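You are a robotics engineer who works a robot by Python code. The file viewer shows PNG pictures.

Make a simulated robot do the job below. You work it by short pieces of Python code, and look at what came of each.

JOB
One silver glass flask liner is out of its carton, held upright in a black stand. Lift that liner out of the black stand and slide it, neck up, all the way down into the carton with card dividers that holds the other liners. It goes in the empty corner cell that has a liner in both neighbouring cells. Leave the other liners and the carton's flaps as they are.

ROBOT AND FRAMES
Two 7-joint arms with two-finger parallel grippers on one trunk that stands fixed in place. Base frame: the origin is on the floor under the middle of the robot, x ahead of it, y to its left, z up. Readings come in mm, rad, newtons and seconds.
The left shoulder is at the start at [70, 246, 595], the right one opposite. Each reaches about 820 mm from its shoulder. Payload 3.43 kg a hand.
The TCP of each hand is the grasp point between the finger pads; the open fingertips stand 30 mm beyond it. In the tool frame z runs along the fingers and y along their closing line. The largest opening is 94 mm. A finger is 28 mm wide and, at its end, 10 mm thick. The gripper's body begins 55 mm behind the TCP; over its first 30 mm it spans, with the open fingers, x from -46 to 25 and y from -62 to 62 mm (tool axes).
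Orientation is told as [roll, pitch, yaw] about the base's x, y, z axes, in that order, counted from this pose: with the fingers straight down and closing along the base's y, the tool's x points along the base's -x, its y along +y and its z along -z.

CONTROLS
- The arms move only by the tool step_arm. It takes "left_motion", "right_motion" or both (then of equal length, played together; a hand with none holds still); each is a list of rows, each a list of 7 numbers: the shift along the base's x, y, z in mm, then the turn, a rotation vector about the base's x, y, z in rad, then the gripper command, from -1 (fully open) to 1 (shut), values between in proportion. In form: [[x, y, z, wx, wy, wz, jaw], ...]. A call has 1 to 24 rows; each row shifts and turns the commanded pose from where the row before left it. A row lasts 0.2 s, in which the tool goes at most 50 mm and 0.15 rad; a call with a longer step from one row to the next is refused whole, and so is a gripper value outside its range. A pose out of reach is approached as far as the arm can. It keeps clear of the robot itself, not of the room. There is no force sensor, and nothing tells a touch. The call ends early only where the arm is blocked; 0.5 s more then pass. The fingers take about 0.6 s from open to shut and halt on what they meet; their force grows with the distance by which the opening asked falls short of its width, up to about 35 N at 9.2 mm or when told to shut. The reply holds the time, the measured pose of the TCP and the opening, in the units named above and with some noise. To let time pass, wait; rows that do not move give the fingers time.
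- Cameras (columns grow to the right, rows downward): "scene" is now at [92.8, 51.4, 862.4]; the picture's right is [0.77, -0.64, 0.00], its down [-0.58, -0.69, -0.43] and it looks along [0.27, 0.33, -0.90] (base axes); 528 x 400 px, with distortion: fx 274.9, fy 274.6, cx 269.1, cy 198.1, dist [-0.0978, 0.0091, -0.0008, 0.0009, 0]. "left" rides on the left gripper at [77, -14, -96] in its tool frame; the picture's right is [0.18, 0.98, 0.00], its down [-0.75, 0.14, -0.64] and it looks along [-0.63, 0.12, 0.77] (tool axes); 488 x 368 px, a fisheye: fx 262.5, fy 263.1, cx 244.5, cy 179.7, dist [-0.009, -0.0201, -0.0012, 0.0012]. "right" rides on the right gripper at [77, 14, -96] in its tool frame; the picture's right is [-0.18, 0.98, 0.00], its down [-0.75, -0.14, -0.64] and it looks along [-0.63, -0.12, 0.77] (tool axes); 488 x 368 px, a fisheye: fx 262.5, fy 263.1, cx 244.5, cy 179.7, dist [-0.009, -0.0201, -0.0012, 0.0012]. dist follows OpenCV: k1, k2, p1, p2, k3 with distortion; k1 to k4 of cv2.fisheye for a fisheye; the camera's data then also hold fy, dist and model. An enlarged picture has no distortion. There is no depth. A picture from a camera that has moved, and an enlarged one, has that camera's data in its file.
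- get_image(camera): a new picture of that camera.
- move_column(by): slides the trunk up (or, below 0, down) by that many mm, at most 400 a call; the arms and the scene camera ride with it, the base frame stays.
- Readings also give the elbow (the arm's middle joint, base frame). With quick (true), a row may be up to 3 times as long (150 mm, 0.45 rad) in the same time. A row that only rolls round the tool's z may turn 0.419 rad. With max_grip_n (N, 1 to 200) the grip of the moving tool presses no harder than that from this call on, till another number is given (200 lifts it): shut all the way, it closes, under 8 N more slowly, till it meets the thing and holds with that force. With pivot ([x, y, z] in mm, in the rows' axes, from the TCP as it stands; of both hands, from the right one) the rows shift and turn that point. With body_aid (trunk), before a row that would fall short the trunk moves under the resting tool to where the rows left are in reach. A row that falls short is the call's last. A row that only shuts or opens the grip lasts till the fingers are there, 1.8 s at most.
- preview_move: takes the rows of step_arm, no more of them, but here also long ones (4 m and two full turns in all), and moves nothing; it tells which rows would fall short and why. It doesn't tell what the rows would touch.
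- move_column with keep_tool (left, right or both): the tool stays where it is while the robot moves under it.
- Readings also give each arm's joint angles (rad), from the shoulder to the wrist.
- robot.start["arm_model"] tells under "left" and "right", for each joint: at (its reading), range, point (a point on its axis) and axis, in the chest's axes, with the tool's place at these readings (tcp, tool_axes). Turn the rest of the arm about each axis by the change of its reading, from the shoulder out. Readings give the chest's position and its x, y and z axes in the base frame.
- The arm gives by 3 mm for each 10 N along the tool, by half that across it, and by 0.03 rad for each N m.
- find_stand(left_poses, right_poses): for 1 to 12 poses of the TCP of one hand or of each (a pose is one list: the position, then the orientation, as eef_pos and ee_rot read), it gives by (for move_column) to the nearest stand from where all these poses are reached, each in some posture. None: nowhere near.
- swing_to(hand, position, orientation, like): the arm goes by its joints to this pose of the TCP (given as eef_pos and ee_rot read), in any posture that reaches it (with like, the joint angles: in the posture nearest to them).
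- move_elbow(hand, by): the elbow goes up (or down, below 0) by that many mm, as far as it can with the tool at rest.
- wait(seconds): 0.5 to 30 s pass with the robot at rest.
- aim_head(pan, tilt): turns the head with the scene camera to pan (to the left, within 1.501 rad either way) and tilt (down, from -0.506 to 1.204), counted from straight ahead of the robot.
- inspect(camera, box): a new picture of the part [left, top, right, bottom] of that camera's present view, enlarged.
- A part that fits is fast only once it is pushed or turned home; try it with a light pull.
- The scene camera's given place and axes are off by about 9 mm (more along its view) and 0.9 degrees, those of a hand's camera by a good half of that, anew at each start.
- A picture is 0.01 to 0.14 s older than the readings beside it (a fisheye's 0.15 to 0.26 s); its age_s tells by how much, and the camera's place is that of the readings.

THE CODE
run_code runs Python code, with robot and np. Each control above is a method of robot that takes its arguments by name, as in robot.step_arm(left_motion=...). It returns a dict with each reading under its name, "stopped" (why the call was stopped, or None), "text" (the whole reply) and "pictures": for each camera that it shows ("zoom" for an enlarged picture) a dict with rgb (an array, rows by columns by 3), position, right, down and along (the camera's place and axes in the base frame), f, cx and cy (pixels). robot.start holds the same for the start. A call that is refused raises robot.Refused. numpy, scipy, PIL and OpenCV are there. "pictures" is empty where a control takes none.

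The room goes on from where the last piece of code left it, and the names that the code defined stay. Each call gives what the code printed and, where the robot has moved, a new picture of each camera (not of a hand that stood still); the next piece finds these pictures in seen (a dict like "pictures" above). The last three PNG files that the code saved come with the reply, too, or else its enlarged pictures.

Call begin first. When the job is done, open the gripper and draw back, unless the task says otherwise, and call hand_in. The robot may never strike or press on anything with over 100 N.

Request:
begin()

```text
The code runs in /workdir/runs/start0.
t: 0.0
left_eef_pos: [364.5, 375.4, 319.4]
left_ee_rot: [-0.001, 0.0, 0.0]
left_opening: 94.0
left_joint angles: [2.609, 0.293, -0.33, 2.224, -0.127, -0.38, -0.126]
left_elbow: [234.0, 338.8, 814.5]
right_eef_pos: [462.8, 27.3, 360.9]
right_ee_rot: [0.0, -0.001, 0.0]
right_opening: 94.0
right_joint angles: [1.913, 0.136, 1.077, 1.58, 1.555, 1.356, -2.246]
right_elbow: [347.3, -258.9, 678.6]
trunk travel left (down, up): [-175.0, 665.0]
chest position: [-0.8, -0.4, 595.7]
chest axes: [[1.0, 0.0, -0.0001], [0.0, 1.0, -0.0001], [0.0001, 0.0001, 1.0]]
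head pan, tilt: [0.876, 1.127]
at 0 s; pictures: scene, right, left
```

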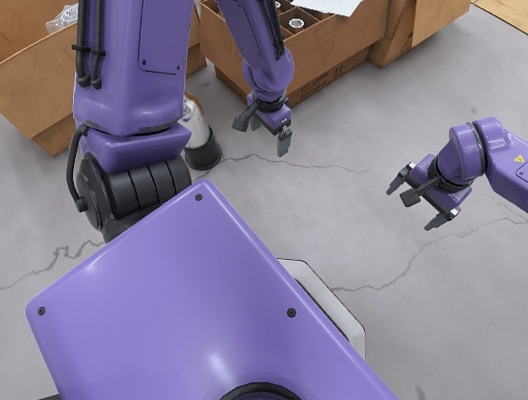

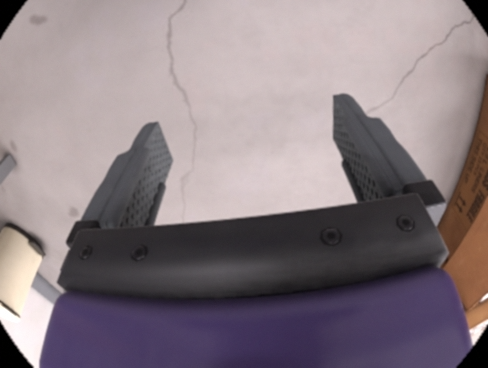

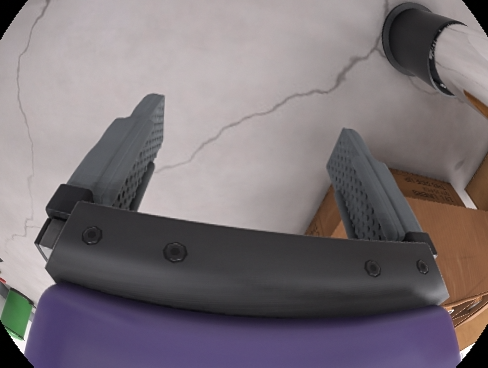

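```python
print(robot.start.keys())
print(robot.start['arm_model'])
for k,p in robot.start['pictures'].items():
    print(k,{a:b for a,b in p.items() if a!='rgb'})
r=robot.inspect(camera='scene',box=[150,0,400,190])
print(r['text'])
```

```text
dict_keys(['stopped', 'text', 't', 'left_eef_pos', 'left_ee_rot', 'left_opening', 'left_joint angles', 'left_elbow', 'right_eef_pos', 'right_ee_rot', 'right_opening', 'right_joint angles', 'right_elbow', 'trunk travel left (down, up)', 'chest position', 'chest axes', 'head pan, tilt', 'pictures', 'arm_model'])
{'left': {'at': [2.60944, 0.29339, -0.33022, 2.22372, -0.12671, -0.37996, -0.12584], 'range': [[-1.15192, 2.96706], [-0.40143, 2.56563], [-2.56563, 2.56563], [0.03491, 2.51327], [-2.86234, 2.86234], [-2.86234, 2.86234], [-3.00197, 3.00197]], 'point': [[69.9, 177.0, 0.1], [69.9, 246.2, 0.1], [112.1, 271.3, 71.8], [233.3, 339.1, 222.4], [292.3, 359.1, 130.4], [363.8, 375.3, -84.9], [363.8, 375.3, -139.9]], 'axis': [[0.0, -1.0, -0.0001], [-0.8618, -0.0001, 0.5073], [-0.4856, -0.2891, -0.825], [-0.4182, 0.9055, -0.0711], [-0.3148, -0.0711, 0.9465], [0.1086, -0.8592, 0.5], [-0.0001, -0.0002, 1.0]], 'slides': [False, False, False, False, False, False, False], 'tcp': [363.9, 375.3, -274.9], 'tool_axes': [[-1.0, 0.0001, -0.0001], [0.0001, 1.0, 0.0002], [0.0001, 0.0002, -1.0]]}, 'right': {'at': [1.91218, 0.13544, 1.07669, 1.579, 1.55596, 1.35647, -2.24641], 'range': [[-1.15192, 2.96706], [-0.40143, 2.56563], [-2.56563, 2.56563], [0.03491, 2.51327], [-2.86234, 2.86234], [-2.86234, 2.86234], [-3.00197, 3.00197]], 'point': [[69.9, -177.1, 0.1], [69.9, -246.4, 0.0], [151.0, -258.1, 28.9], [348.3, -259.6, 84.0], [404.2, -169.9, 50.0], [464.1, 28.7, -43.2], [464.1, 28.8, -98.2]], 'axis': [[0.0, -1.0, -0.0001], [0.3349, 0.0001, -0.9423], [0.9336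, -0.1351, 0.3318], [-0.2345, 0.4697, 0.8511], [0.2632, 0.8735, -0.4096], [-0.6756, 0.5416, -0.5002], [0.0001, 0.0001, -1.0]], 'slides': [False, False, False, False, False, False, False], 'tcp': [464.1, 28.8, -233.2], 'tool_axes': [[-1.0, 0.0, -0.0001], [0.0, 1.0, 0.0001], [0.0001, 0.0001, -1.0]]}}
scene {'position': array([ 92.8,  51.4, 862.4]), 'right': array([ 0.7685, -0.6399,  0.    ]), 'down': array([-0.578 , -0.6941, -0.4291]), 'along': array([ 0.2746,  0.3298, -0.9032]), 'f': 274.9, 'cx': 269.1, 'cy': 198.1, 'fy': 274.6, 'dist': array([-0.0978,  0.0091, -0.0008,  0.0009,  0.    ]), 'model': 'radial', 'age_s': 0.089}
right {'position': array([388.9,  42.5, 458.1]), 'right': array([ 1.851e-01,  9.827e-01, -7.000e-04]), 'down': array([ 0.7538, -0.1416,  0.6417]), 'along': array([ 0.6305, -0.1193, -0.767 ]), 'f': 262.5, 'cx': 244.5, 'cy': 179.7, 'fy': 263.1, 'dist': array([-0.009 , -0.0201, -0.0012,  0.0012]), 'model': 'fisheye', 'age_s': 0.192}
left {'position': array([288.8, 360.4, 415.5]), 'right': array([-0.1841,  0.9829,  0.    ]), 'down': array([0.753 , 0.1411, 0.6426]), 'along': array([ 0.6317,  0.1184, -0.7661]), 'f': 262.5, 'cx': 244.5, 'cy': 179.7, 'fy': 263.1, 'dist': array([-0.009 , -0.0201, -0.0012,  0.0012]), 'model': 'fisheye', 'age_s': 0.26}
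1.93 times; it has an f, cx and cy of its own
at 0 s; pictures: 002_zoom.png
```

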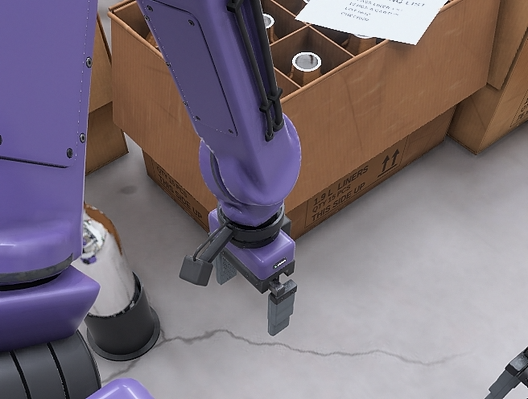

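```python
import cv2
from PIL import Image
from scipy.spatial.transform import Rotation as Rot
np.set_printoptions(precision=3,suppress=True,linewidth=160)
def KD(p):
    K=np.array([[p['f'],0,p['cx']],[0,p.get('fy',p['f']),p['cy']],[0,0,1.]])
    return K,(np.array(p['dist'],float) if p.get('dist') is not None else None)
def Rc(p): return np.array([p['right'],p['down'],p['along']],float).T
def ray(p,uv):
    K,D=KD(p); a=np.array([[uv]],float)
    if D is None: n=(np.linalg.inv(K)@[uv[0],uv[1],1])[:2]
    elif p.get('model')=='fisheye': n=cv2.fisheye.undistortPoints(a,K,D)[0,0]
    else: n=cv2.undistortPointsIter(a,K,D,None,None,(3,100,1e-9))[0,0] if hasattr(cv2,'undistortPointsIter') else cv2.undistortPoints(a,K,D)[0,0]
    d=Rc(p)@np.array([n[0],n[1],1]); return np.array(p['position'],float),d/np.linalg.norm(d)
def onz(p,uv,z):
    o,d=ray(p,uv); return o+d*(z-o[2])/d[2]
def proj(p,P):
    P=np.atleast_2d(np.array(P,float)); K,D=KD(p)
    c=(P-np.array(p['position']))@Rc(p)
    if D is None: u=c@K.T; return u[:,:2]/u[:,2:]
    if p.get('model')=='fisheye':
        r=np.hypot(c[:,0],c[:,1]); th=np.arctan2(r,c[:,2]); td=th*(1+D[0]*th**2+D[1]*th**4+D[2]*th**6+D[3]*th**8)
        return np.c_[K[0,0]*td*c[:,0]/np.maximum(r,1e-9)+K[0,2],K[1,1]*td*c[:,1]/np.maximum(r,1e-9)+K[1,2]]
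    return cv2.projectPoints(c.reshape(-1,1,3),np.zeros(3),np.zeros(3),K,D)[0][:,0]
def tri(obs):
    A=np.zeros((3,3));b=np.zeros(3);rs=[ray(p,uv) for p,uv in obs]
    for o,d in rs:
        M=np.eye(3)-np.outer(d,d);A+=M;b+=M@o
    X=np.linalg.solve(A,b)
    return X,[round(float(np.linalg.norm(np.cross(X-o,d))),1) for o,d in rs]
def save(p,name,s=2):
    im=p['rgb'] if isinstance(p,dict) else p
    Image.fromarray(cv2.resize(np.ascontiguousarray(im),None,fx=s,fy=s,interpolation=cv2.INTER_CUBIC)).save(name)
P={}
P['s0']=robot.start['pictures']['scene'];P['l0']=robot.start['pictures']['left'];P['z0']=r['pictures']['zoom']
print(onz(P['z0'],(124,330),0), onz(P['z0'],(300,257),0),onz(P['z0'],(450,135),0))
r=robot.aim_head(pan=0.85,tilt=0.7)
print(r['text'])
```

```text
[281.044 665.259   0.   ] [666.309 582.355   0.   ] [1194.532  632.46     0.   ]
t: 1.3
left_eef_pos: [364.4, 375.4, 319.4]
left_ee_rot: [-0.001, 0.0, 0.0]
left_opening: 94.0
left_joint angles: [2.609, 0.293, -0.33, 2.224, -0.127, -0.38, -0.126]
left_elbow: [234.0, 338.8, 814.5]
right_eef_pos: [462.8, 27.3, 360.9]
right_ee_rot: [0.0, -0.001, 0.0]
right_opening: 94.0
right_joint angles: [1.913, 0.136, 1.077, 1.58, 1.555, 1.356, -2.246]
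right_elbow: [347.3, -258.9, 678.6]
trunk travel left (down, up): [-175.0, 665.0]
chest position: [-0.8, -0.4, 595.7]
chest axes: [[1.0, 0.0, -0.0001], [0.0, 1.0, -0.0001], [0.0001, 0.0001, 1.0]]
head pan, tilt: [0.85, 0.702]
at 1 s; pictures: scene
```

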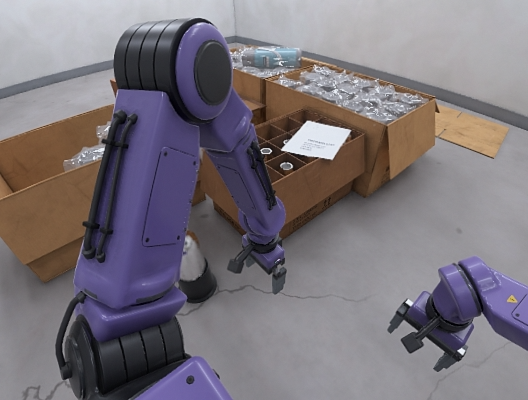

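```python
P['s1']=r['pictures']['scene']
r=robot.move_column(by=350)
print(r['text'])
```

```text
Traceback (most recent call last):
  File "code3", line 1, in <module>
    P['s1']=r['pictures']['scene']
            ~~~~~~~~~~~~~^^^^^^^^^
KeyError: 'scene'
at 1 s; pictures: none, as the robot has not moved
```

```python
print(seen.keys())
P['s1']=robot.get_image(camera='scene')['pictures']['scene']
r=robot.move_column(by=350)
print(r['text'])
```

```text
dict_keys(['scene', 'right', 'left'])
t: 6.2
left_eef_pos: [363.8, 376.2, 669.7]
left_ee_rot: [-0.001, 0.0, 0.0]
left_opening: 94.0
left_joint angles: [2.615, 0.293, -0.332, 2.225, -0.127, -0.384, -0.124]
left_elbow: [231.9, 337.8, 1166.4]
right_eef_pos: [463.2, 28.1, 710.0]
right_ee_rot: [0.0, -0.001, 0.0]
right_opening: 94.0
right_joint angles: [1.913, 0.136, 1.079, 1.58, 1.555, 1.36, -2.248]
right_elbow: [345.0, -259.8, 1027.6]
trunk travel left (down, up): [-525.0, 315.0]
chest position: [0.1, 0.0, 943.6]
chest axes: [[1.0, 0.0, -0.0001], [0.0, 1.0, -0.0001], [0.0001, 0.0001, 1.0]]
head pan, tilt: [0.85, 0.702]
at 6 s; pictures: scene, right, left
```

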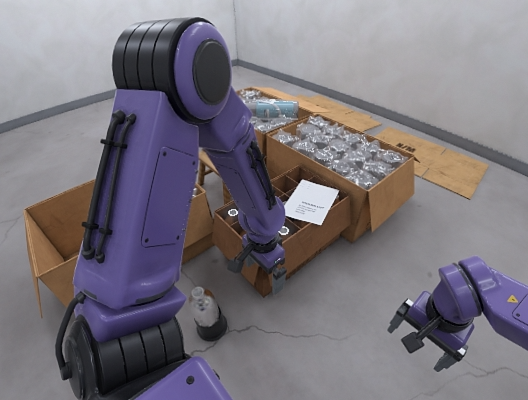

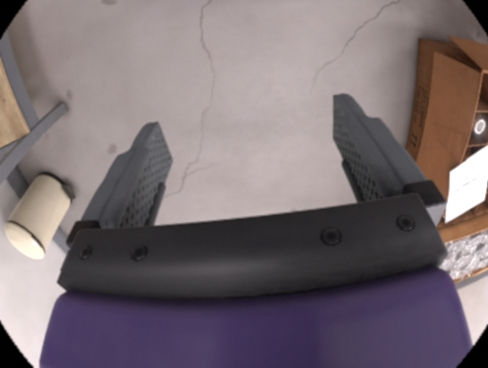

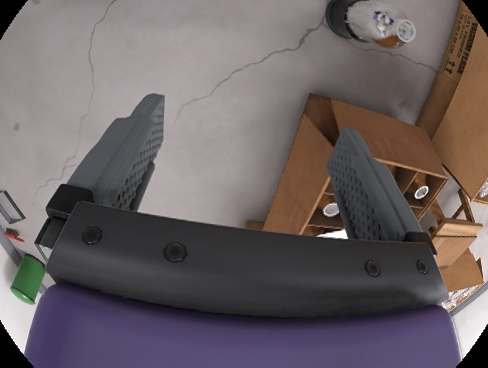

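```python
P['s2']=seen['scene'];P['l2']=seen['left'];P['r2']=seen['right']
z=robot.inspect(camera='scene',box=[160,270,260,346])['pictures']['zoom'];P['z2a']=z
z=robot.inspect(camera='scene',box=[200,160,380,300])['pictures']['zoom'];P['z2b']=z
z=robot.inspect(camera='left',box=[310,0,430,90])['pictures']['zoom'];P['z2c']=z
print(tri([(P['s2'],(198,292)),(P['l2'],(405,31))]))
print(tri([(P['s2'],(233,212)),(P['l2'],(421,192))]))
print(tri([(P['s2'],(284,231)),(P['l2'],(331,210))]))
```

```text
(array([258.304, 604.114, 402.704]), [2.2, 2.2])
(array([645.475, 971.131, 281.483]), [9.4, 9.4])
(array([778.414, 716.588, 253.249]), [0.6, 0.6])
at 6 s; pictures: 008_zoom.png, 009_zoom.png, 010_zoom.png
```

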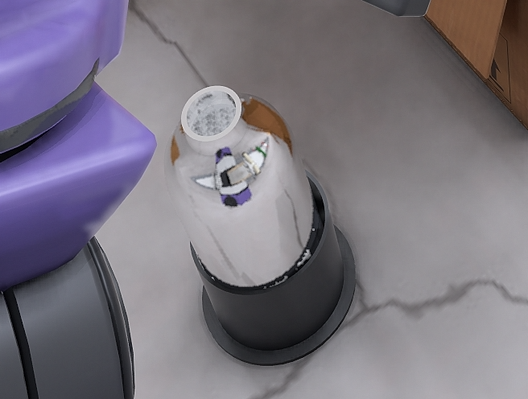

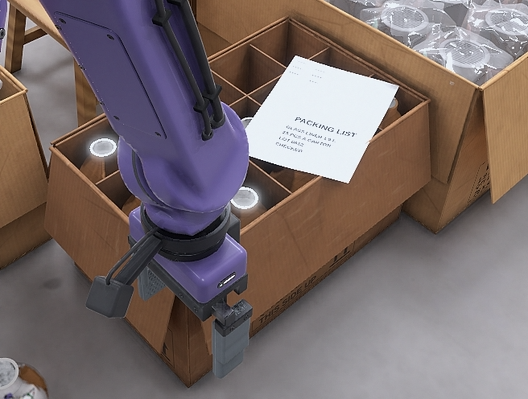

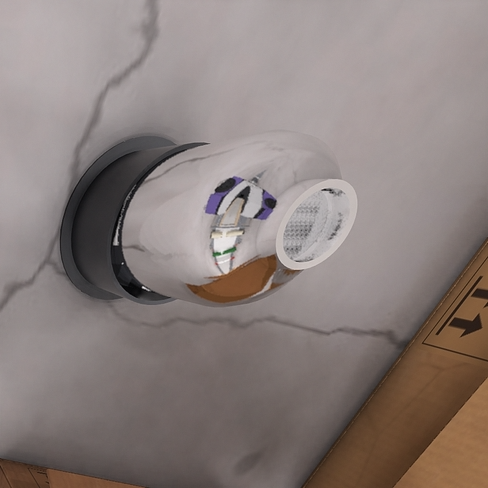

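```python
R0=np.diag([-1.,1,-1])
def RR(rpy): return Rot.from_euler('xyz',rpy).as_matrix()@R0
def rpy(R): return Rot.from_matrix(R@R0.T).as_euler('xyz')
S={'r':r}
JAW={'left':-1.,'right':-1.}
def state():
    return S['r']
def pose(h='left'):
    r=S['r']; return np.array(r[h+'_eef_pos'],float),RR(r[h+'_ee_rot'])
def rows_to(p,R,h='left',step=35,rs=0.12,jaw=None):
    p0,Rn=pose(h); d=np.array(p,float)-p0
    w=Rot.from_matrix((Rn if R is None else R)@Rn.T).as_rotvec()
    n=int(max(1,np.ceil(np.linalg.norm(d)/step),np.ceil(np.linalg.norm(w)/rs)))
    j=JAW[h] if jaw is None else jaw
    return [[*map(float,d/n),*map(float,w/n),float(j)] for _ in range(n)]
def show(r,h='left'):
    print('t',r['t'],'pos',r[h+'_eef_pos'],'rot',r[h+'_ee_rot'],'open',r[h+'_opening'],'q',r[h+'_joint angles'],'elbow',r[h+'_elbow'],'chest',r['chest position'],'stopped',r['stopped'])
def play(rows,h='left',**kw):
    for i in range(0,len(rows),24):
        r=robot.step_arm(**{h+'_motion':rows[i:i+24]},**kw); S['r']=r; JAW[h]=rows[i:i+24][-1][6]
        if r['stopped']: print(r['text']); break
    show(r,h); return r
def go(p,R=None,h='left',step=35,rs=0.12,jaw=None,**kw):
    return play(rows_to(p,R,h,step,rs,jaw),h,**kw)
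def prev(p,R=None,h='left'):
    print(robot.preview_move(**{h+'_motion':rows_to(p,R,h,100,0.3)})['text'])
def pic(c): return robot.get_image(camera=c)['pictures'][c]
def zoom(c,box): return robot.inspect(camera=c,box=[int(b) for b in box])['pictures']['zoom']
prev([620,720,720],RR([0,0.3,0.6]))
prev([680,700,740],RR([0,0.0,0.6]))
```

```text
left hand would fall short: row 4, 5 (row 4: the arm is stretched; short by 59.0 mm and 0.087 rad; no clear posture reaches the last pose from here; with body_aid the robot looks for a place from which the rows are in reach)
left hand would fall short: row 4, 5 (row 4: the arm is stretched; short by 45.0 mm and 0.052 rad; no clear posture reaches the last pose from here; with body_aid the robot looks for a place from which the rows are in reach)
at 6 s; pictures: scene
```

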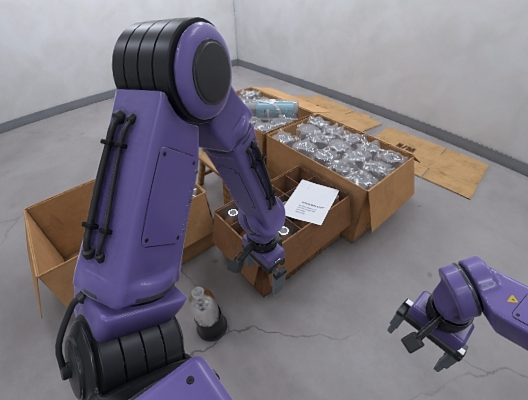

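```python
def Rg(az,tilt,spin=np.pi):
    return (Rot.from_euler('z',az)*Rot.from_euler('y',-tilt)*Rot.from_euler('z',spin)).as_matrix()@R0
for sp in (np.pi*0.99,-np.pi*0.99,np.pi/2,-np.pi/2):
    print(sp); prev([620,680,740],Rg(0.65,0.8,sp))
prev([520,620,740],RR([0,0.0,0.6]))
```

```text
3.1101767270538954
every row is in reach
-3.1101767270538954
every row is in reach
1.5707963267948966
every row is in reach
-1.5707963267948966
every row is in reach
every row is in reach
at 6 s; pictures: scene
```

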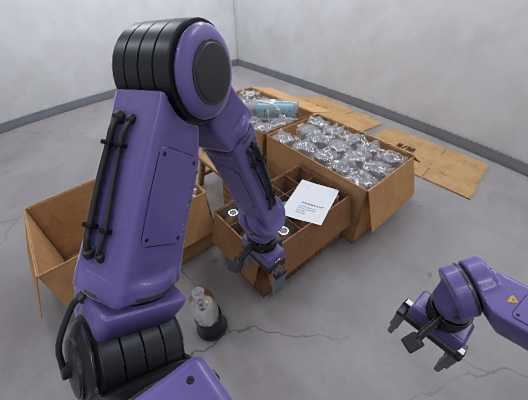

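```python
r=go([620,680,740],Rg(0.65,0.8,np.pi))
P['l3']=pic('left');P['s3']=pic('scene');save(P['l3'],'a.png')
```

```text
t 11.2 pos [617.9, 678.7, 739.9] rot [0.002, 0.801, -2.489] open 94.0 q [2.176, 0.874, 0.068, 1.075, -1.196, -0.347, -2.224] elbow [240.9, 470.2, 1027.6] chest [0.2, -0.1, 943.6] stopped None
at 11 s; pictures: scene, left, a.png
```

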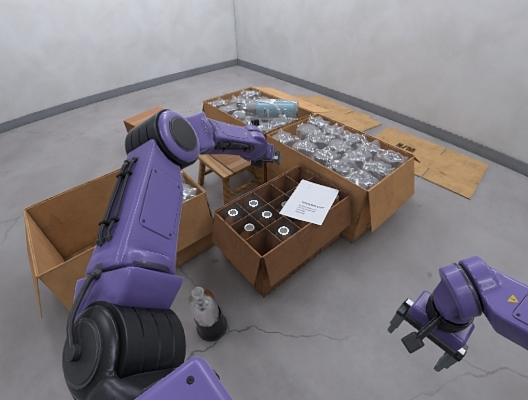

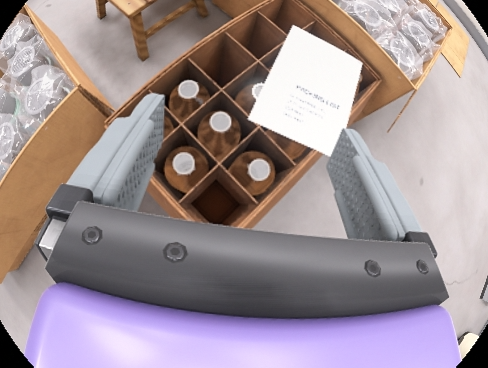

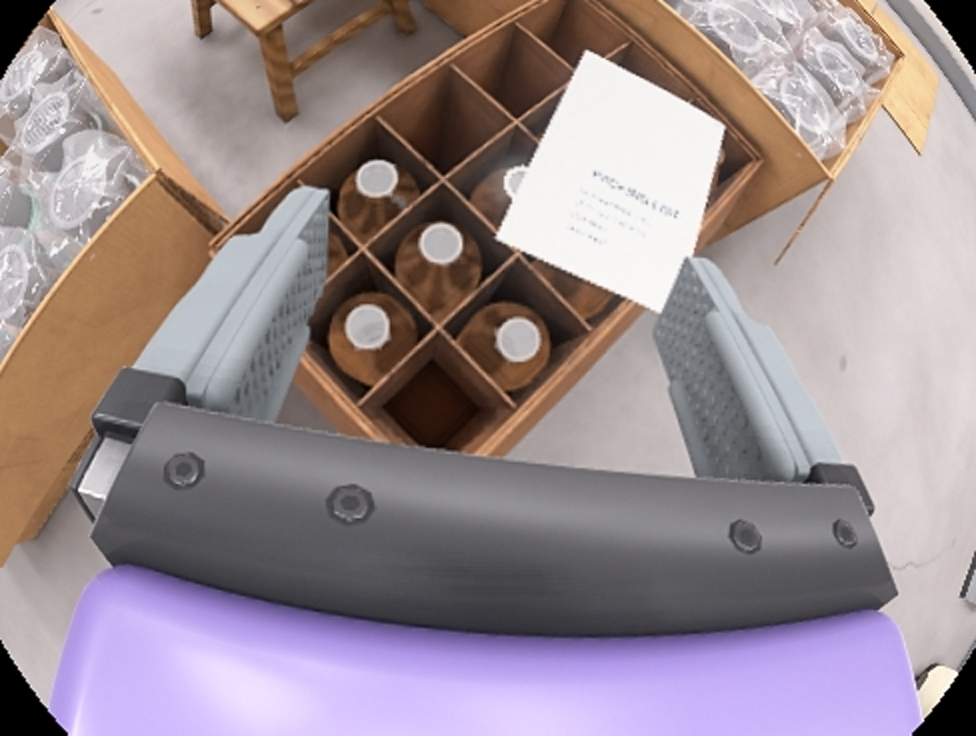

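```python
P['l3z']=zoom('left',[130,90,310,240]);P['s3z']=zoom('scene',[205,180,345,300])
save(P['l3z'],'a.png');save(P['s3z'],'b.png')
for k in('l3z','s3z'):print({a:b for a,b in P[k].items() if a!='rgb'},P[k]['rgb'].shape)
```

```text
{'position': array([598.7, 681.6, 861.9]), 'right': array([ 0.698, -0.704,  0.134]), 'down': array([-0.698, -0.71 , -0.092]), 'along': array([ 0.16 , -0.029, -0.987]), 'f': 645.8, 'cx': 316.0, 'cy': 286.4, 'age_s': 0.233} (488, 488, 3)
{'position': array([ 112.8,   71.1, 1245.8]), 'right': array([ 0.751, -0.661, -0.   ]), 'down': array([-0.426, -0.484, -0.764]), 'along': array([ 0.505,  0.574, -0.645]), 'f': 895.0, 'cx': 244.3, 'cy': 59.4, 'age_s': 0.096} (399, 528, 3)
at 11 s; pictures: a.png, b.png
```

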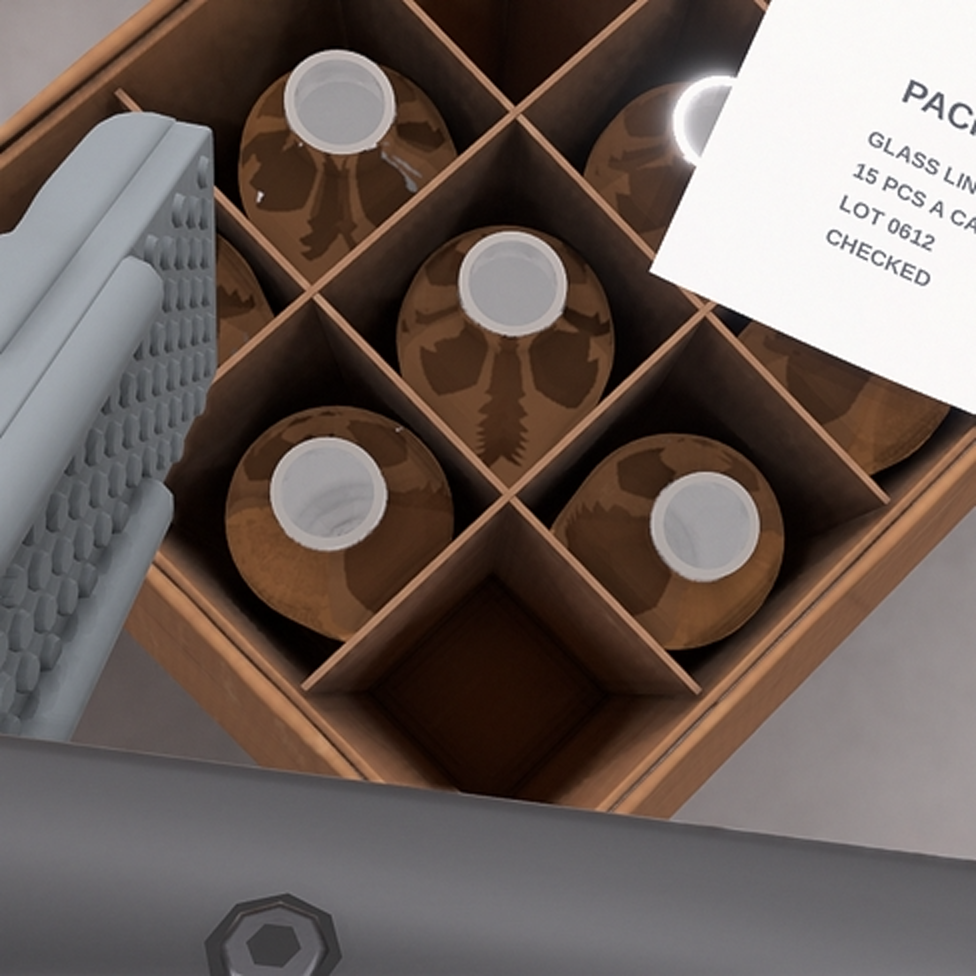

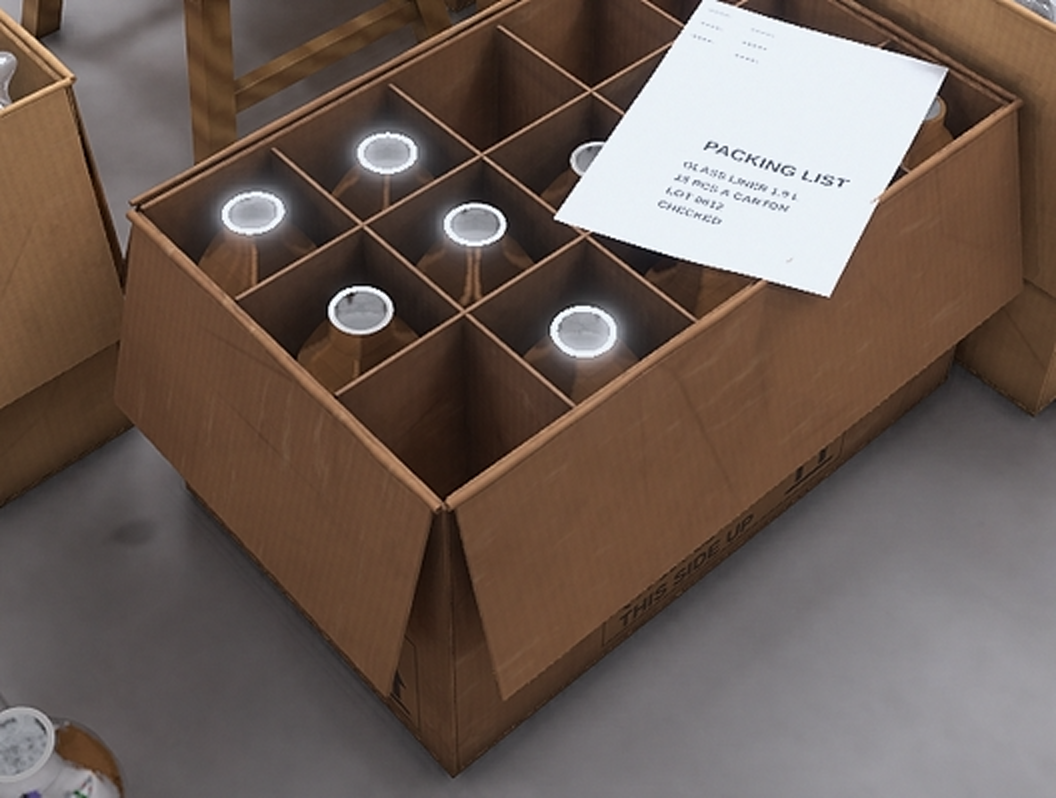

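```python
def h(u,v,s=2): return ((u+.5)/s-.5,(v+.5)/s-.5)
pts={'X11':((506,495),(465,313)),'X12':((311,292),(362,226)),'X21':((706,308),(587,235)),'X22':((516,112),(481,155)),
'E10':((698,690),(573,404)),'E01':((305,686),(337,393)),'E20':((886,499),(698,320)),'E13':((120,93),(274,149)),
'm01':((329,493),(360,309)),'m10':((705,526),(583,331)),'m11':((513,283),(475,223)),'m12':((340,101),(387,152)),'paper':((650,271),(555,217))}
for k,(a,b) in pts.items(): print(k,*tri([(P['l3z'],h(*a)),(P['s3z'],h(*b))]))
print(onz(P['s3z'],h(453,777),0),onz(P['s3z'],h(188,490),0),onz(P['s3z'],h(950,378),0))
for a in[(497,577),(375,695),(612,692)]:print(onz(P['l3z'],h(*a),5))
```

```text
X11 [667.206 725.126 347.347] [0.9, 0.9]
X12 [667.709 837.64  349.01 ] [2.5, 2.5]
X21 [780.44  722.679 351.75 ] [0.5, 0.5]
X22 [777.896 833.263 357.117] [2.1, 2.1]
E10 [666.254 615.454 348.879] [1.2, 1.2]
E01 [558.156 726.78  345.167] [1.8, 1.8]
E20 [779.946 613.647 349.617] [0.6, 0.6]
E13 [669.077 945.942 350.505] [3.4, 3.4]
m01 [616.724 775.252 346.536] [2.6, 2.6]
m10 [716.619 659.554 347.119] [0.6, 0.6]
m11 [728.832 784.493 352.032] [1.6, 1.6]
m12 [729.61  885.058 353.477] [2.7, 2.7]
paper [773.263 748.966 355.329] [0.4, 0.4]
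[560.822 621.592   0.   ] [562.764 977.636   0.   ] [1162.131  621.18     0.   ]
[671.118 718.317   5.   ]
[560.875 718.921   5.   ]
[671.347 610.317   5.   ]
at 11 s; pictures: none, as the robot has not moved
```

```python
V=[]
def zoom_at(c,X,half,full=None):
    p=full or pic(c); u=proj(p,X)[0]; H,W=p['rgb'].shape[:2]
    u=[np.clip(u[0],half,W-half),np.clip(u[1],half,H-half)]
    return zoom(c,[u[0]-half,u[1]-half,u[0]+half,u[1]+half])
def view(X,half=80,hd='left'):
    S['r']=robot.wait(seconds=0.5)
    f=pic(hd); z=zoom_at(hd,X,half,f); v=dict(full=f,z=z,pose=pose(hd),hand=hd); V.append(v); return v
v=view([667,725,347],80)
ims=[]
for p,R in [([540,600,600],Rg(0.65,0.9)),([520,740,620],Rg(0.75,0.8,np.pi*0.8)),([660,560,620],Rg(0.4,0.7,np.pi*1.2))]:
    prev(p,R); go(p,R); v=view([667,725,347],90); ims.append(v['z']['rgb'])
save(np.hstack(ims),'a.png',1)
```

```text
every row is in reach
t 13.5 pos [540.9, 599.9, 602.0] rot [-0.008, 0.901, -2.505] open 94.0 q [1.656, 0.019, -0.791, 1.522, -0.452, 0.688, -2.183] elbow [357.8, 272.7, 951.1] chest [0.0, -0.0, 945.8] stopped None
every row is in reach
t 15.6 pos [519.7, 742.2, 619.5] rot [-0.546, 0.624, 3.083] open 94.0 q [1.527, 0.37, -0.934, 1.061, -1.045, 0.604, -2.143] elbow [329.8, 372.8, 920.7] chest [0.8, 0.2, 948.9] stopped None
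every row is in reach
t 18.4 pos [660.4, 558.4, 620.8] rot [0.453, 0.539, -1.982] open 94.0 q [1.66, 0.15, -0.709, 0.998, -1.536, 0.489, -0.646] elbow [354.7, 309.3, 952.4] chest [0.7, 0.4, 948.9] stopped None
at 19 s; pictures: scene, left, a.png
```

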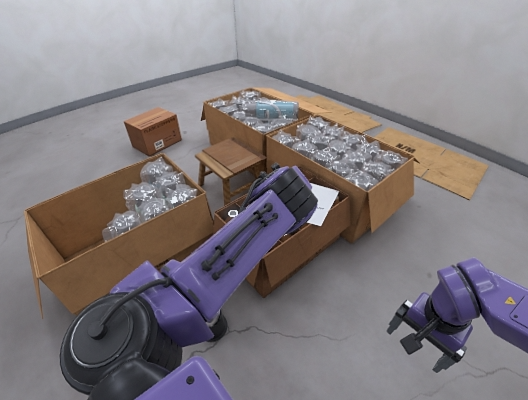

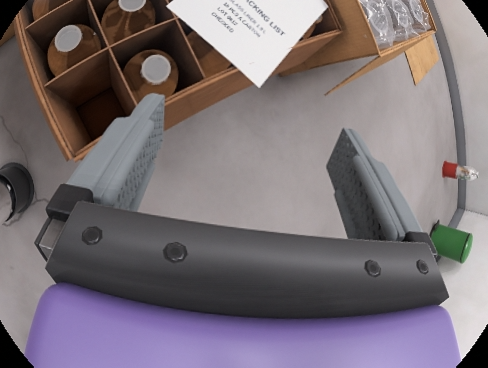

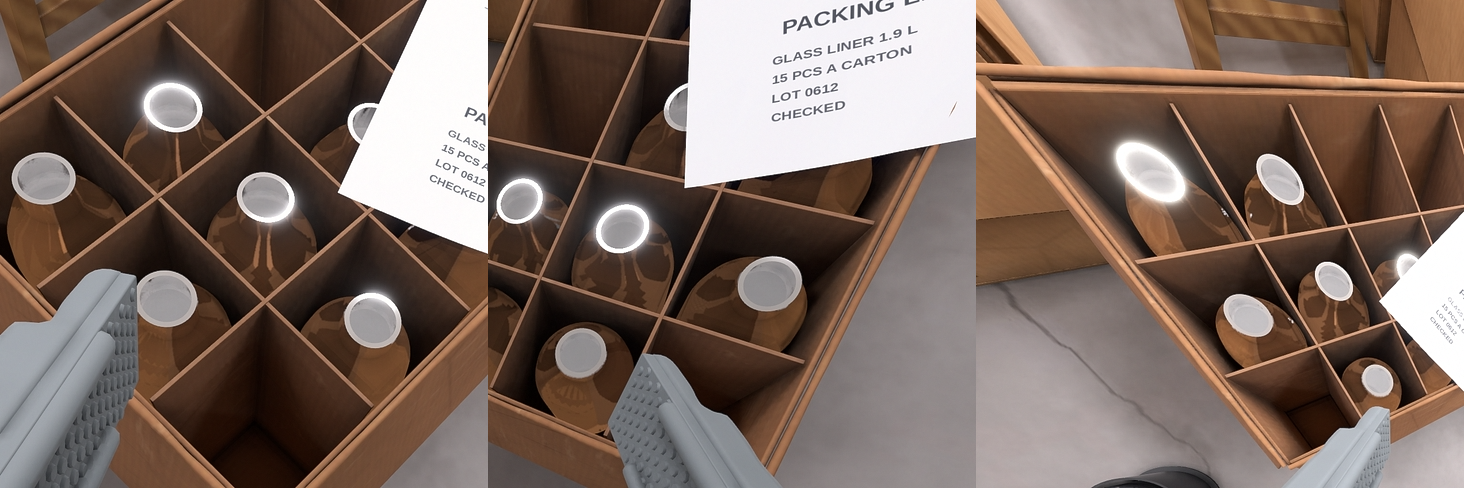

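```python
ims=[]
for p,R in [([585,640,600],Rg(0.7,0.6)),([600,660,520],Rg(0.7,0.75))]:
    prev(p,R); go(p,R); v=view([640,695,347],100); ims.append(v['z']['rgb'])
save(np.hstack(ims),'a.png',1.5)
print(robot.preview_move(left_motion=rows_to([600,660,620],Rg(0.7,0.75)))['text'])
```

```text
every row is in reach
t 20.1 pos [586.3, 642.6, 599.9] rot [0.008, 0.6, -2.444] open 94.0 q [1.592, 0.239, -0.82, 1.004, -1.679, 0.531, -0.925] elbow [343.0, 336.5, 939.5] chest [0.8, 0.3, 948.9] stopped None
every row is in reach
t 21.8 pos [599.1, 657.8, 520.6] rot [-0.007, 0.751, -2.444] open 94.0 q [1.264, 0.368, -0.709, 0.593, -1.47, 0.274, -0.89] elbow [317.1, 371.3, 844.0] chest [0.7, 0.1, 948.9] stopped None
every row is in reach
at 22 s; pictures: scene, left, a.png
```

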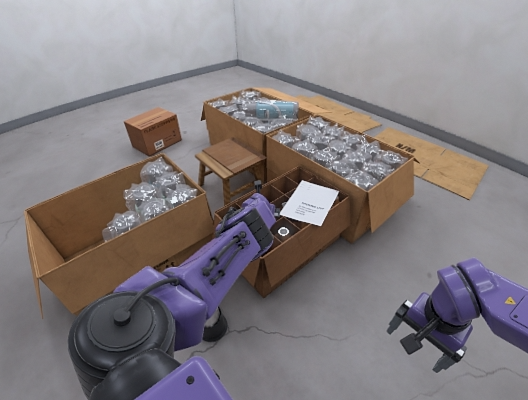

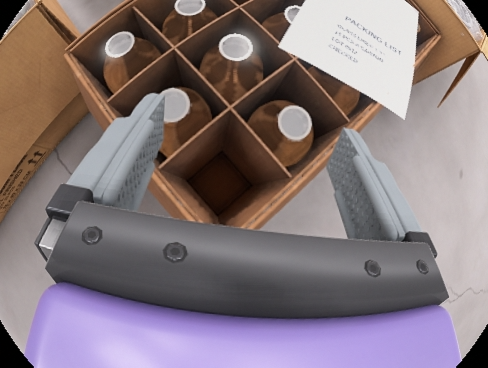

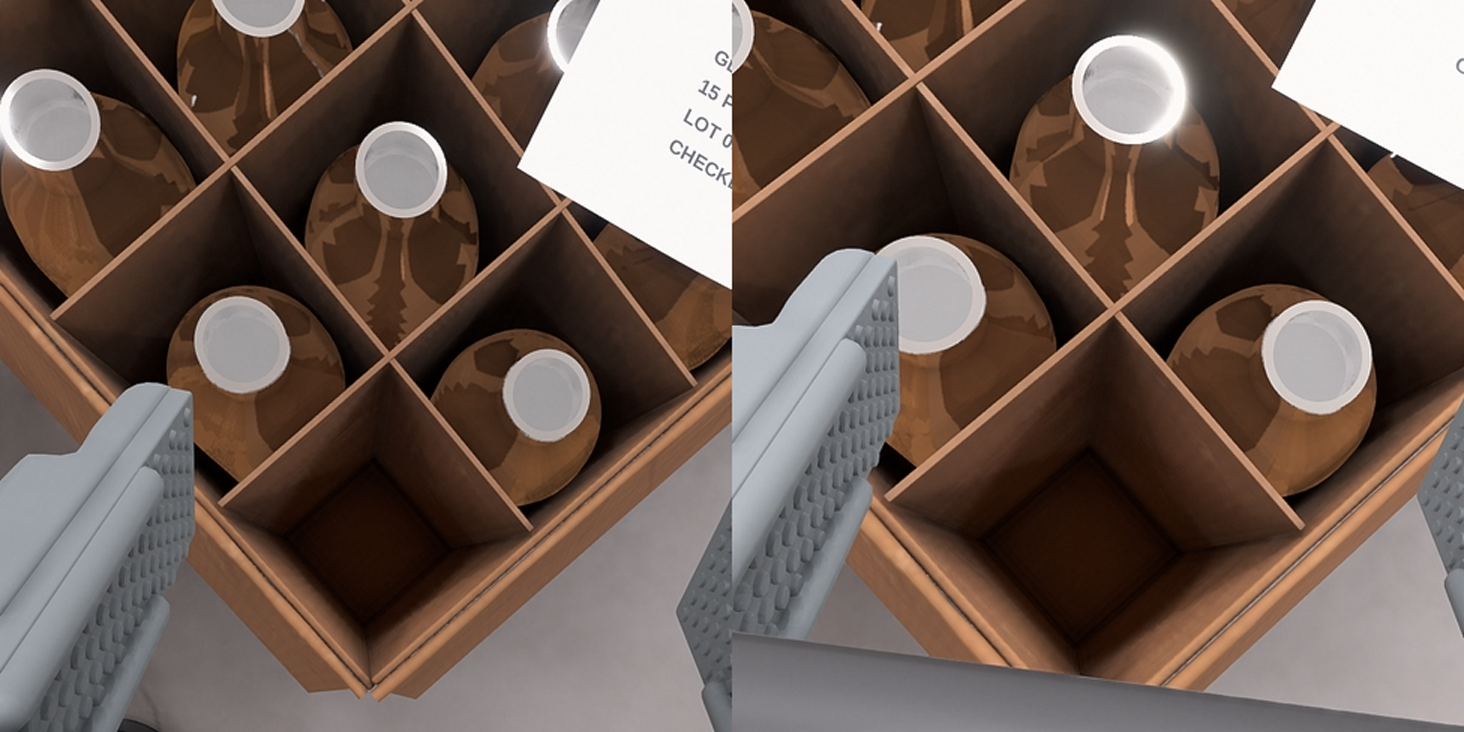

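```python
go([580,640,620],Rg(0.7,0.7))
ims=[]
for p,R in [([400,600,620],Rg(1.2,0.6)),([240,560,600],Rg(1.1,0.65)),([190,470,540],Rg(1.1,0.9))]:
    prev(p,R); go(p,R); v=view([258,604,330],80); ims.append(v['z']['rgb'])
save(np.hstack(ims),'a.png',1)
```

```text
t 23.4 pos [578.2, 640.8, 619.1] rot [0.008, 0.704, -2.435] open 94.0 q [1.728, 0.243, -0.714, 1.18, -1.321, 0.38, -1.347] elbow [344.1, 334.0, 971.8] chest [0.0, 1.7, 949.6] stopped None
every row is in reach
t 25.0 pos [401.5, 597.4, 619.8] rot [0.0, 0.601, -1.941] open 94.0 q [1.874, -0.014, -0.791, 1.855, -0.918, 0.375, -1.344] elbow [354.2, 260.4, 1014.7] chest [-0.2, 1.4, 949.6] stopped None
every row is in reach
t 26.9 pos [240.4, 561.1, 603.2] rot [0.001, 0.65, -2.041] open 94.0 q [1.515, -0.175, -0.885, 2.297, -0.595, 1.141, -1.869] elbow [357.2, 217.1, 915.1] chest [-0.2, 1.4, 949.7] stopped None
every row is in reach
t 28.7 pos [189.3, 470.1, 538.3] rot [0.001, 0.901, -2.039] open 94.0 q [1.37, -0.197, -0.379, 2.297, 0.201, 1.407, -2.443] elbow [345.6, 200.0, 864.4] chest [-0.1, 1.5, 949.2] stopped None
at 29 s; pictures: scene, left, a.png
```

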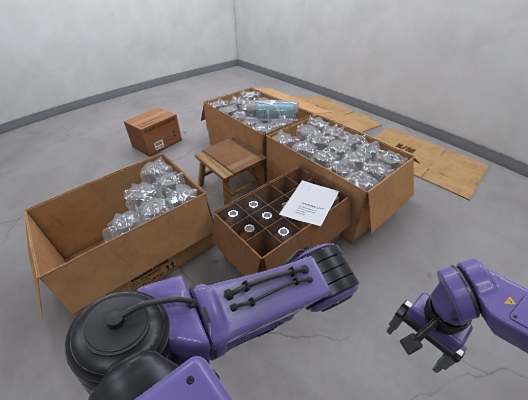

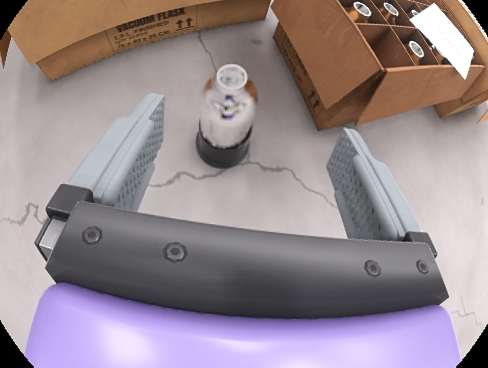

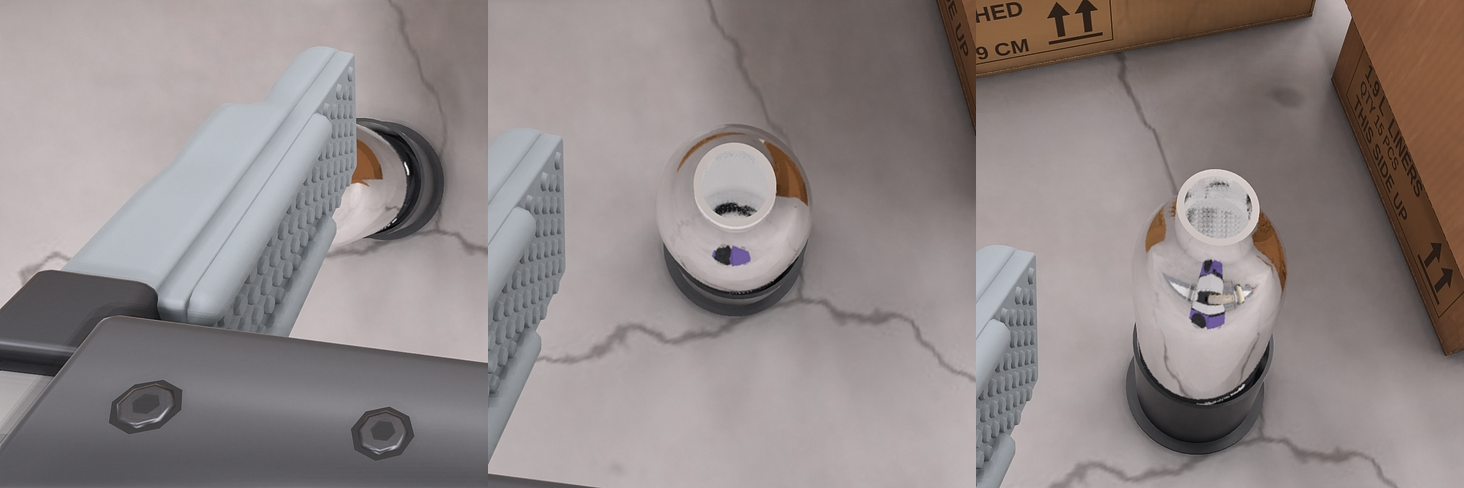

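```python
print(tri([(V[7]['z'],(735-488,185)),(V[8]['z'],(1218-976,207))]))
print(tri([(V[7]['z'],(735-488,185)),(V[8]['z'],(1218-976,207)),(P['z2c'],(316,224)),(P['z2a'],(211,113))]))
print(onz(V[8]['z'],(1197-976,397),0))
G0={'X11':[667,725,347],'X12':[667,837,347],'X21':[779,724,347],'X22':[779,836,347],'E10':[666,615,347],'E01':[558,726,347],'E20':[779,614,347],'E02':[558,838,347],'E13':[669,946,347]}
ims=[]
for v in V[:6]:
    im=v['z']['rgb'].copy()
    for k,X in G0.items():
        u=proj(v['z'],X)[0]; cv2.circle(im,(int(round(u[0])),int(round(u[1]))),2,(0,255,0),-1)
    ims.append(im)
save(np.vstack([np.hstack(ims[:3]),np.hstack(ims[3:])]),'a.png',1)
```

```text
(array([267.877, 647.336, 329.93 ]), [0.4, 0.4])
(array([261.005, 637.739, 353.456]), [6.6, 4.0, 9.3, 4.7])
[277.514 643.081   0.   ]
at 29 s; pictures: a.png
```

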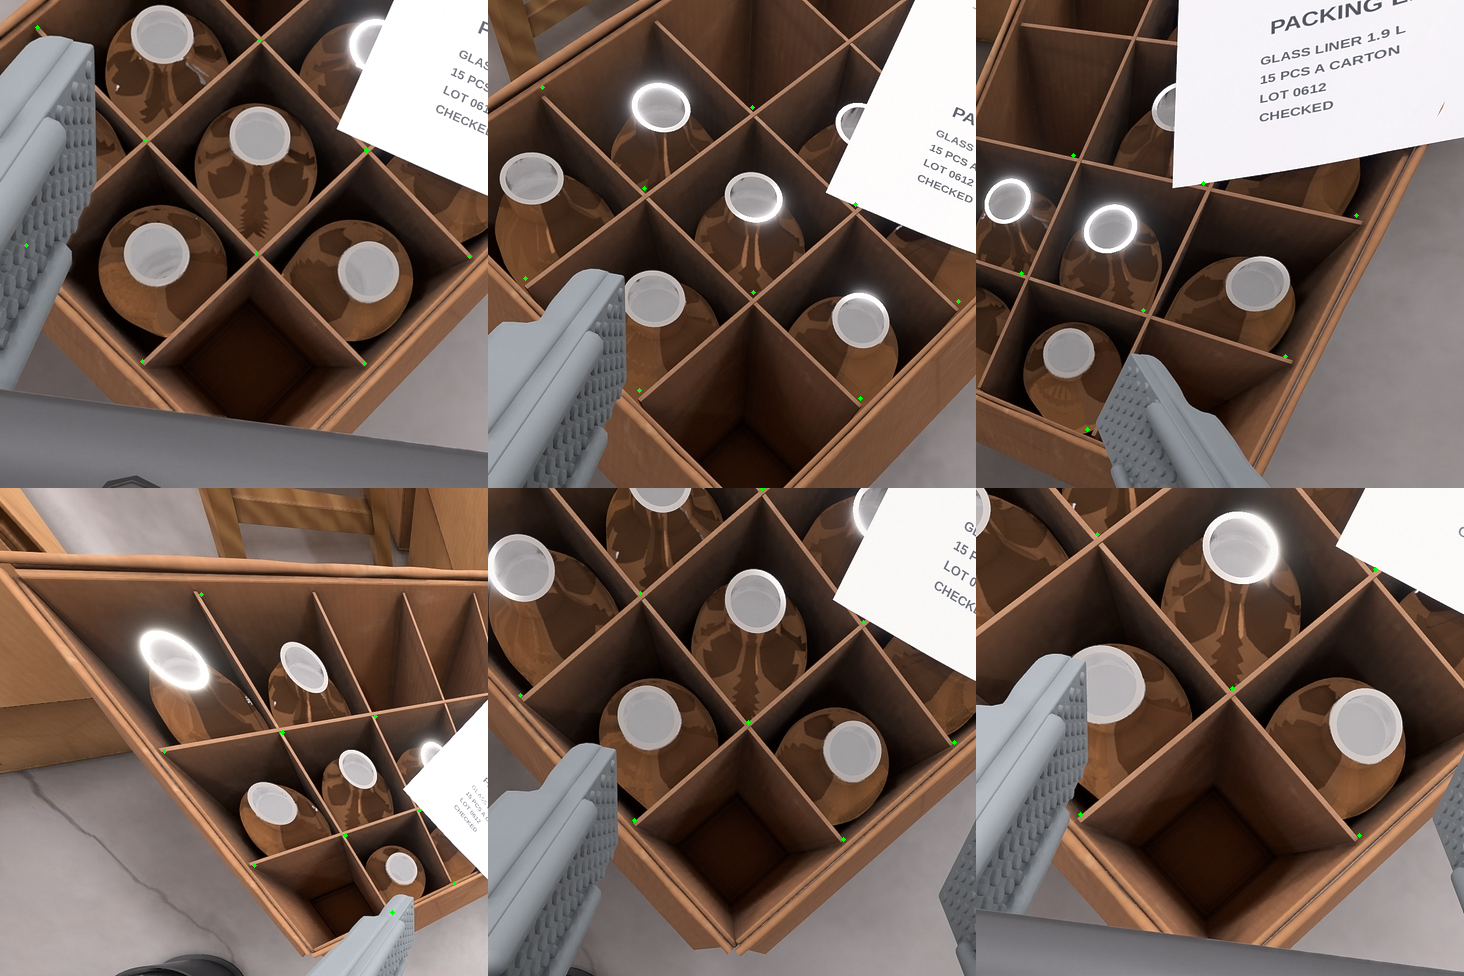

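```python
from scipy.optimize import least_squares
from scipy.ndimage import map_coordinates, gaussian_filter1d
def corr(p,he,dv=None):
    # he: camera-frame shift (3) and rotvec (3), in the frame of the picture's camera
    q=dict(p); R=Rc(p)
    t=np.array(he[:3],float); w=np.array(he[3:],float)
    if dv is not None: t=t+dv[:3]; w=w+dv[3:]
    q['position']=np.array(p['position'])+R@t; R2=R@Rot.from_rotvec(w).as_matrix()
    q['right'],q['down'],q['along']=R2.T; return q
def gp(g,a,b,dz=0):
    c,s=np.cos(g[3]),np.sin(g[3]); x,y=a*g[4],b*g[5]
    return np.array([g[0]+c*x-s*y,g[1]+s*x+c*y,g[2]+dz])
segs=[]
for i in (0,1):
    for j in (-1,0,1): segs.append(((i,j),(i,j+1)))
for j in (0,1):
    for i in (-1,0,1): segs.append(((i,j),(i+1,j)))
def detect(p,pc,g,win):
    im=p['rgb'].astype(float); gr=im[...,0]; out=[]
    for a,b in segs:
        for t in np.linspace(0.18,0.82,7):
            ab=np.array(a)+t*(np.array(b)-np.array(a)); X=gp(g,*ab)
            u=proj(pc,X)[0]; d=proj(pc,gp(g,*b))[0]-proj(pc,gp(g,*a))[0]; L=np.linalg.norm(d); d/=L; n=np.array([-d[1],d[0]])
            if not(win+6<u[0]<im.shape[1]-win-6 and win+6<u[1]<im.shape[0]-win-6): continue
            ss=np.arange(-win-6,win+6.01,0.25)
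            pr=np.mean([map_coordinates(gr,[u[1]+ss*n[1]+k*d[1],u[0]+ss*n[0]+k*d[0]],order=1) for k in(-2,-1,0,1,2)],0)
            sm=gaussian_filter1d(pr,4); m=np.abs(ss)<=win; k=np.argmax(np.where(m,sm,-1))
            uu=u+ss[k]*n; c=im[int(round(uu[1])),int(round(uu[0]))]
            if c[0]-c[2]<35 or c[0]<120: continue
            dp=np.gradient(gaussian_filter1d(pr,2))
            lo=max(0,k-24);hi=min(len(ss),k+25)
            if k-lo<3 or hi-k<3: continue
            k1=lo+np.argmax(dp[lo:k]);k2=k+np.argmin(dp[k:hi])
            if dp[k1]<2 or dp[k2]>-2: continue
            out.append((a,b,u+n*(ss[k1]+ss[k2])/2,(ss[k2]-ss[k1])))
    return out
def fit(views,dets,g,he,sp=0.5,sr=0.0012):
    n=len(views)
    def res(x):
        g=x[:6];he=x[6:12];rs=[he[:3]/4,he[3:]/0.007]
        for i,(v,D) in enumerate(zip(views,dets)):
            dv=x[12+6*i:18+6*i]; pc=corr(v['z'],he,dv); rs+= [dv[:3]/sp,dv[3:]/sr]
            A=proj(pc,[gp(g,*d[0]) for d in D]);B=proj(pc,[gp(g,*d[1]) for d in D]);U=np.array([d[2] for d in D])
            T=B-A;T/=np.linalg.norm(T,axis=1)[:,None]; rs.append((T[:,0]*(U-A)[:,1]-T[:,1]*(U-A)[:,0])/0.7)
        return np.concatenate(rs)
    o=least_squares(res,np.r_[g,he,np.zeros(6*n)],loss='soft_l1',x_scale=np.r_[[1,1,1,.01,1,1],np.tile([1,1,1,.002,.002,.002],n+1)])
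    C=np.linalg.inv(o.jac.T@o.jac)
    return o.x,np.sqrt(np.diag(C)),o.fun
g=np.array([667,725,345,-0.005,112,112.]);he=np.zeros(6)
CV=V[:6]
for win in (12,6,4):
    dets=[detect(v['z'],corr(v['z'],he),g,win) for v in CV]
    x,sd,f=fit(CV,dets,g,he); g=x[:6];he=x[6:12]
    print([len(d) for d in dets],g,he,np.median(np.abs(f)))
print(sd[:12]); print(x[12:].reshape(-1,6)*[1,1,1,1000,1000,1000])
```

```text
[56, 75, 60, 73, 59, 41] [661.503 724.891 327.256  -0.003 114.362 114.642] [-2.882  4.365  9.574  0.    -0.005 -0.004] 0.09118337845143694
[57, 76, 65, 75, 60, 44] [661.69  725.141 327.222  -0.004 114.335 114.646] [-2.904  3.972  9.689 -0.    -0.005 -0.003] 0.08117161472275164
[57, 76, 66, 76, 60, 44] [661.527 725.178 327.268  -0.004 114.344 114.65 ] [-3.057  4.09   9.613 -0.    -0.005 -0.003] 0.07427426576296423
[2.78  2.114 2.996 0.004 0.5   0.511 1.903 2.758 2.533 0.001 0.002 0.004]
[[-0.269  0.217  0.24  -1.121 -1.179  0.045]
 [-0.088  0.049 -0.312  0.958  0.012 -0.695]
 [ 0.099  0.061  0.072 -0.483  0.238 -0.164]
 [ 0.25   0.596  0.226 -1.013  0.797 -0.209]
 [-0.004 -0.43  -0.262  1.335 -0.359  1.42 ]
 [-0.031 -0.418  0.061  0.422  0.158 -0.079]]
at 29 s; pictures: none, as the robot has not moved
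```

```python
go([260,520,640],Rg(1.0,0.7))
go([480,600,660],Rg(0.7,0.6))
ims=[]
for p,R in [([560,560,600],Rg(0.6,0.45,np.pi*0.5)),([520,600,600],Rg(0.7,0.15,np.pi*0.1)),([520,620,560],Rg(0.7,0.3,np.pi*0.0))]:
    prev(p,R)
```

```text
t 30.4 pos [259.8, 517.9, 638.5] rot [-0.005, 0.697, -2.147] open 94.0 q [1.843, -0.143, -0.744, 2.457, -0.494, 1.105, -2.246] elbow [353.8, 226.7, 1007.2] chest [-0.3, 1.4, 949.9] stopped None
t 32.3 pos [481.0, 600.3, 660.1] rot [0.001, 0.603, -2.438] open 94.0 q [2.091, 0.195, -0.707, 1.714, -1.196, 0.438, -1.77] elbow [323.6, 323.1, 1068.7] chest [0.5, 0.1, 948.6] stopped None
every row is in reach
left hand would fall short: row 10 (row 10: joint 5, 7 at its end (1 is at the shoulder); short by 6.0 mm and 0.279 rad; another posture of the arm reaches the last pose; with body_aid the robot looks for a place from which the rows are in reach)
every row is in reach
at 32 s; pictures: scene, left
```

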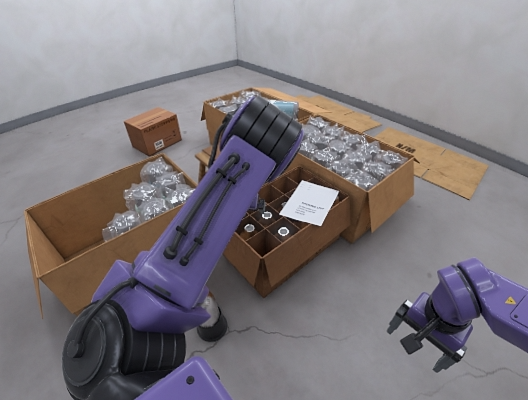

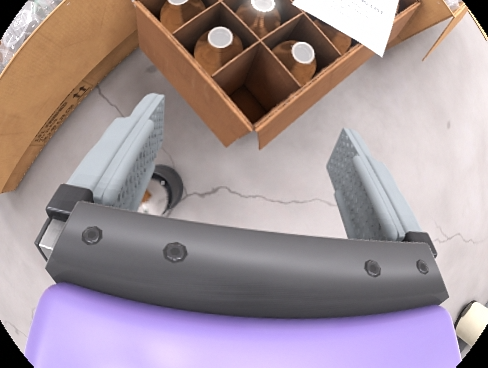

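```python
CAM=np.array([77,-14,-96.]); CD=np.array([-0.63,0.12,0.77])*np.cos(0.3)-np.array([-0.75,0.14,-0.64])*np.sin(0.3)
def vpose(X,R,d): return np.array(X)-d*(R@CD)-R@CAM
for az,t,sp,d in [(0.6,0.5,1.5,420),(0.6,0.5,0.5,420),(0.7,0.3,1.8,420),(0.7,0.2,2.0,420),(0.7,1.2,1.0,400),(0.7,1.0,1.4,400),(0.7,1.0,0.6,400)]:
    R=Rg(az,t,sp*np.pi); p=vpose([690,750,327],R,d); print(az,t,sp,p); prev(p,R)
```

```text
0.6 0.5 1.5 [515.464 730.787 575.557]
every row is in reach
0.6 0.5 0.5 [633.145 610.91  591.639]
every row is in reach
0.7 0.3 1.8 [545.254 673.891 583.649]
every row is in reach
0.7 0.2 2.0 [594.389 647.539 597.135]
left hand would fall short: row 10, 11 (row 10: the arm is stretched; short by 5.0 mm and 0.087 rad; the last pose is in reach with the trunk moved by -100.0 mm; with body_aid the robot looks for a place from which the rows are in reach)
0.7 1.2 1.0 [505.699 614.778 496.234]
every row is in reach
0.7 1.0 1.4 [468.242 662.77  482.262]
every row is in reach
0.7 1.0 0.6 [572.286 563.665 506.762]
every row is in reach
at 32 s; pictures: scene
```

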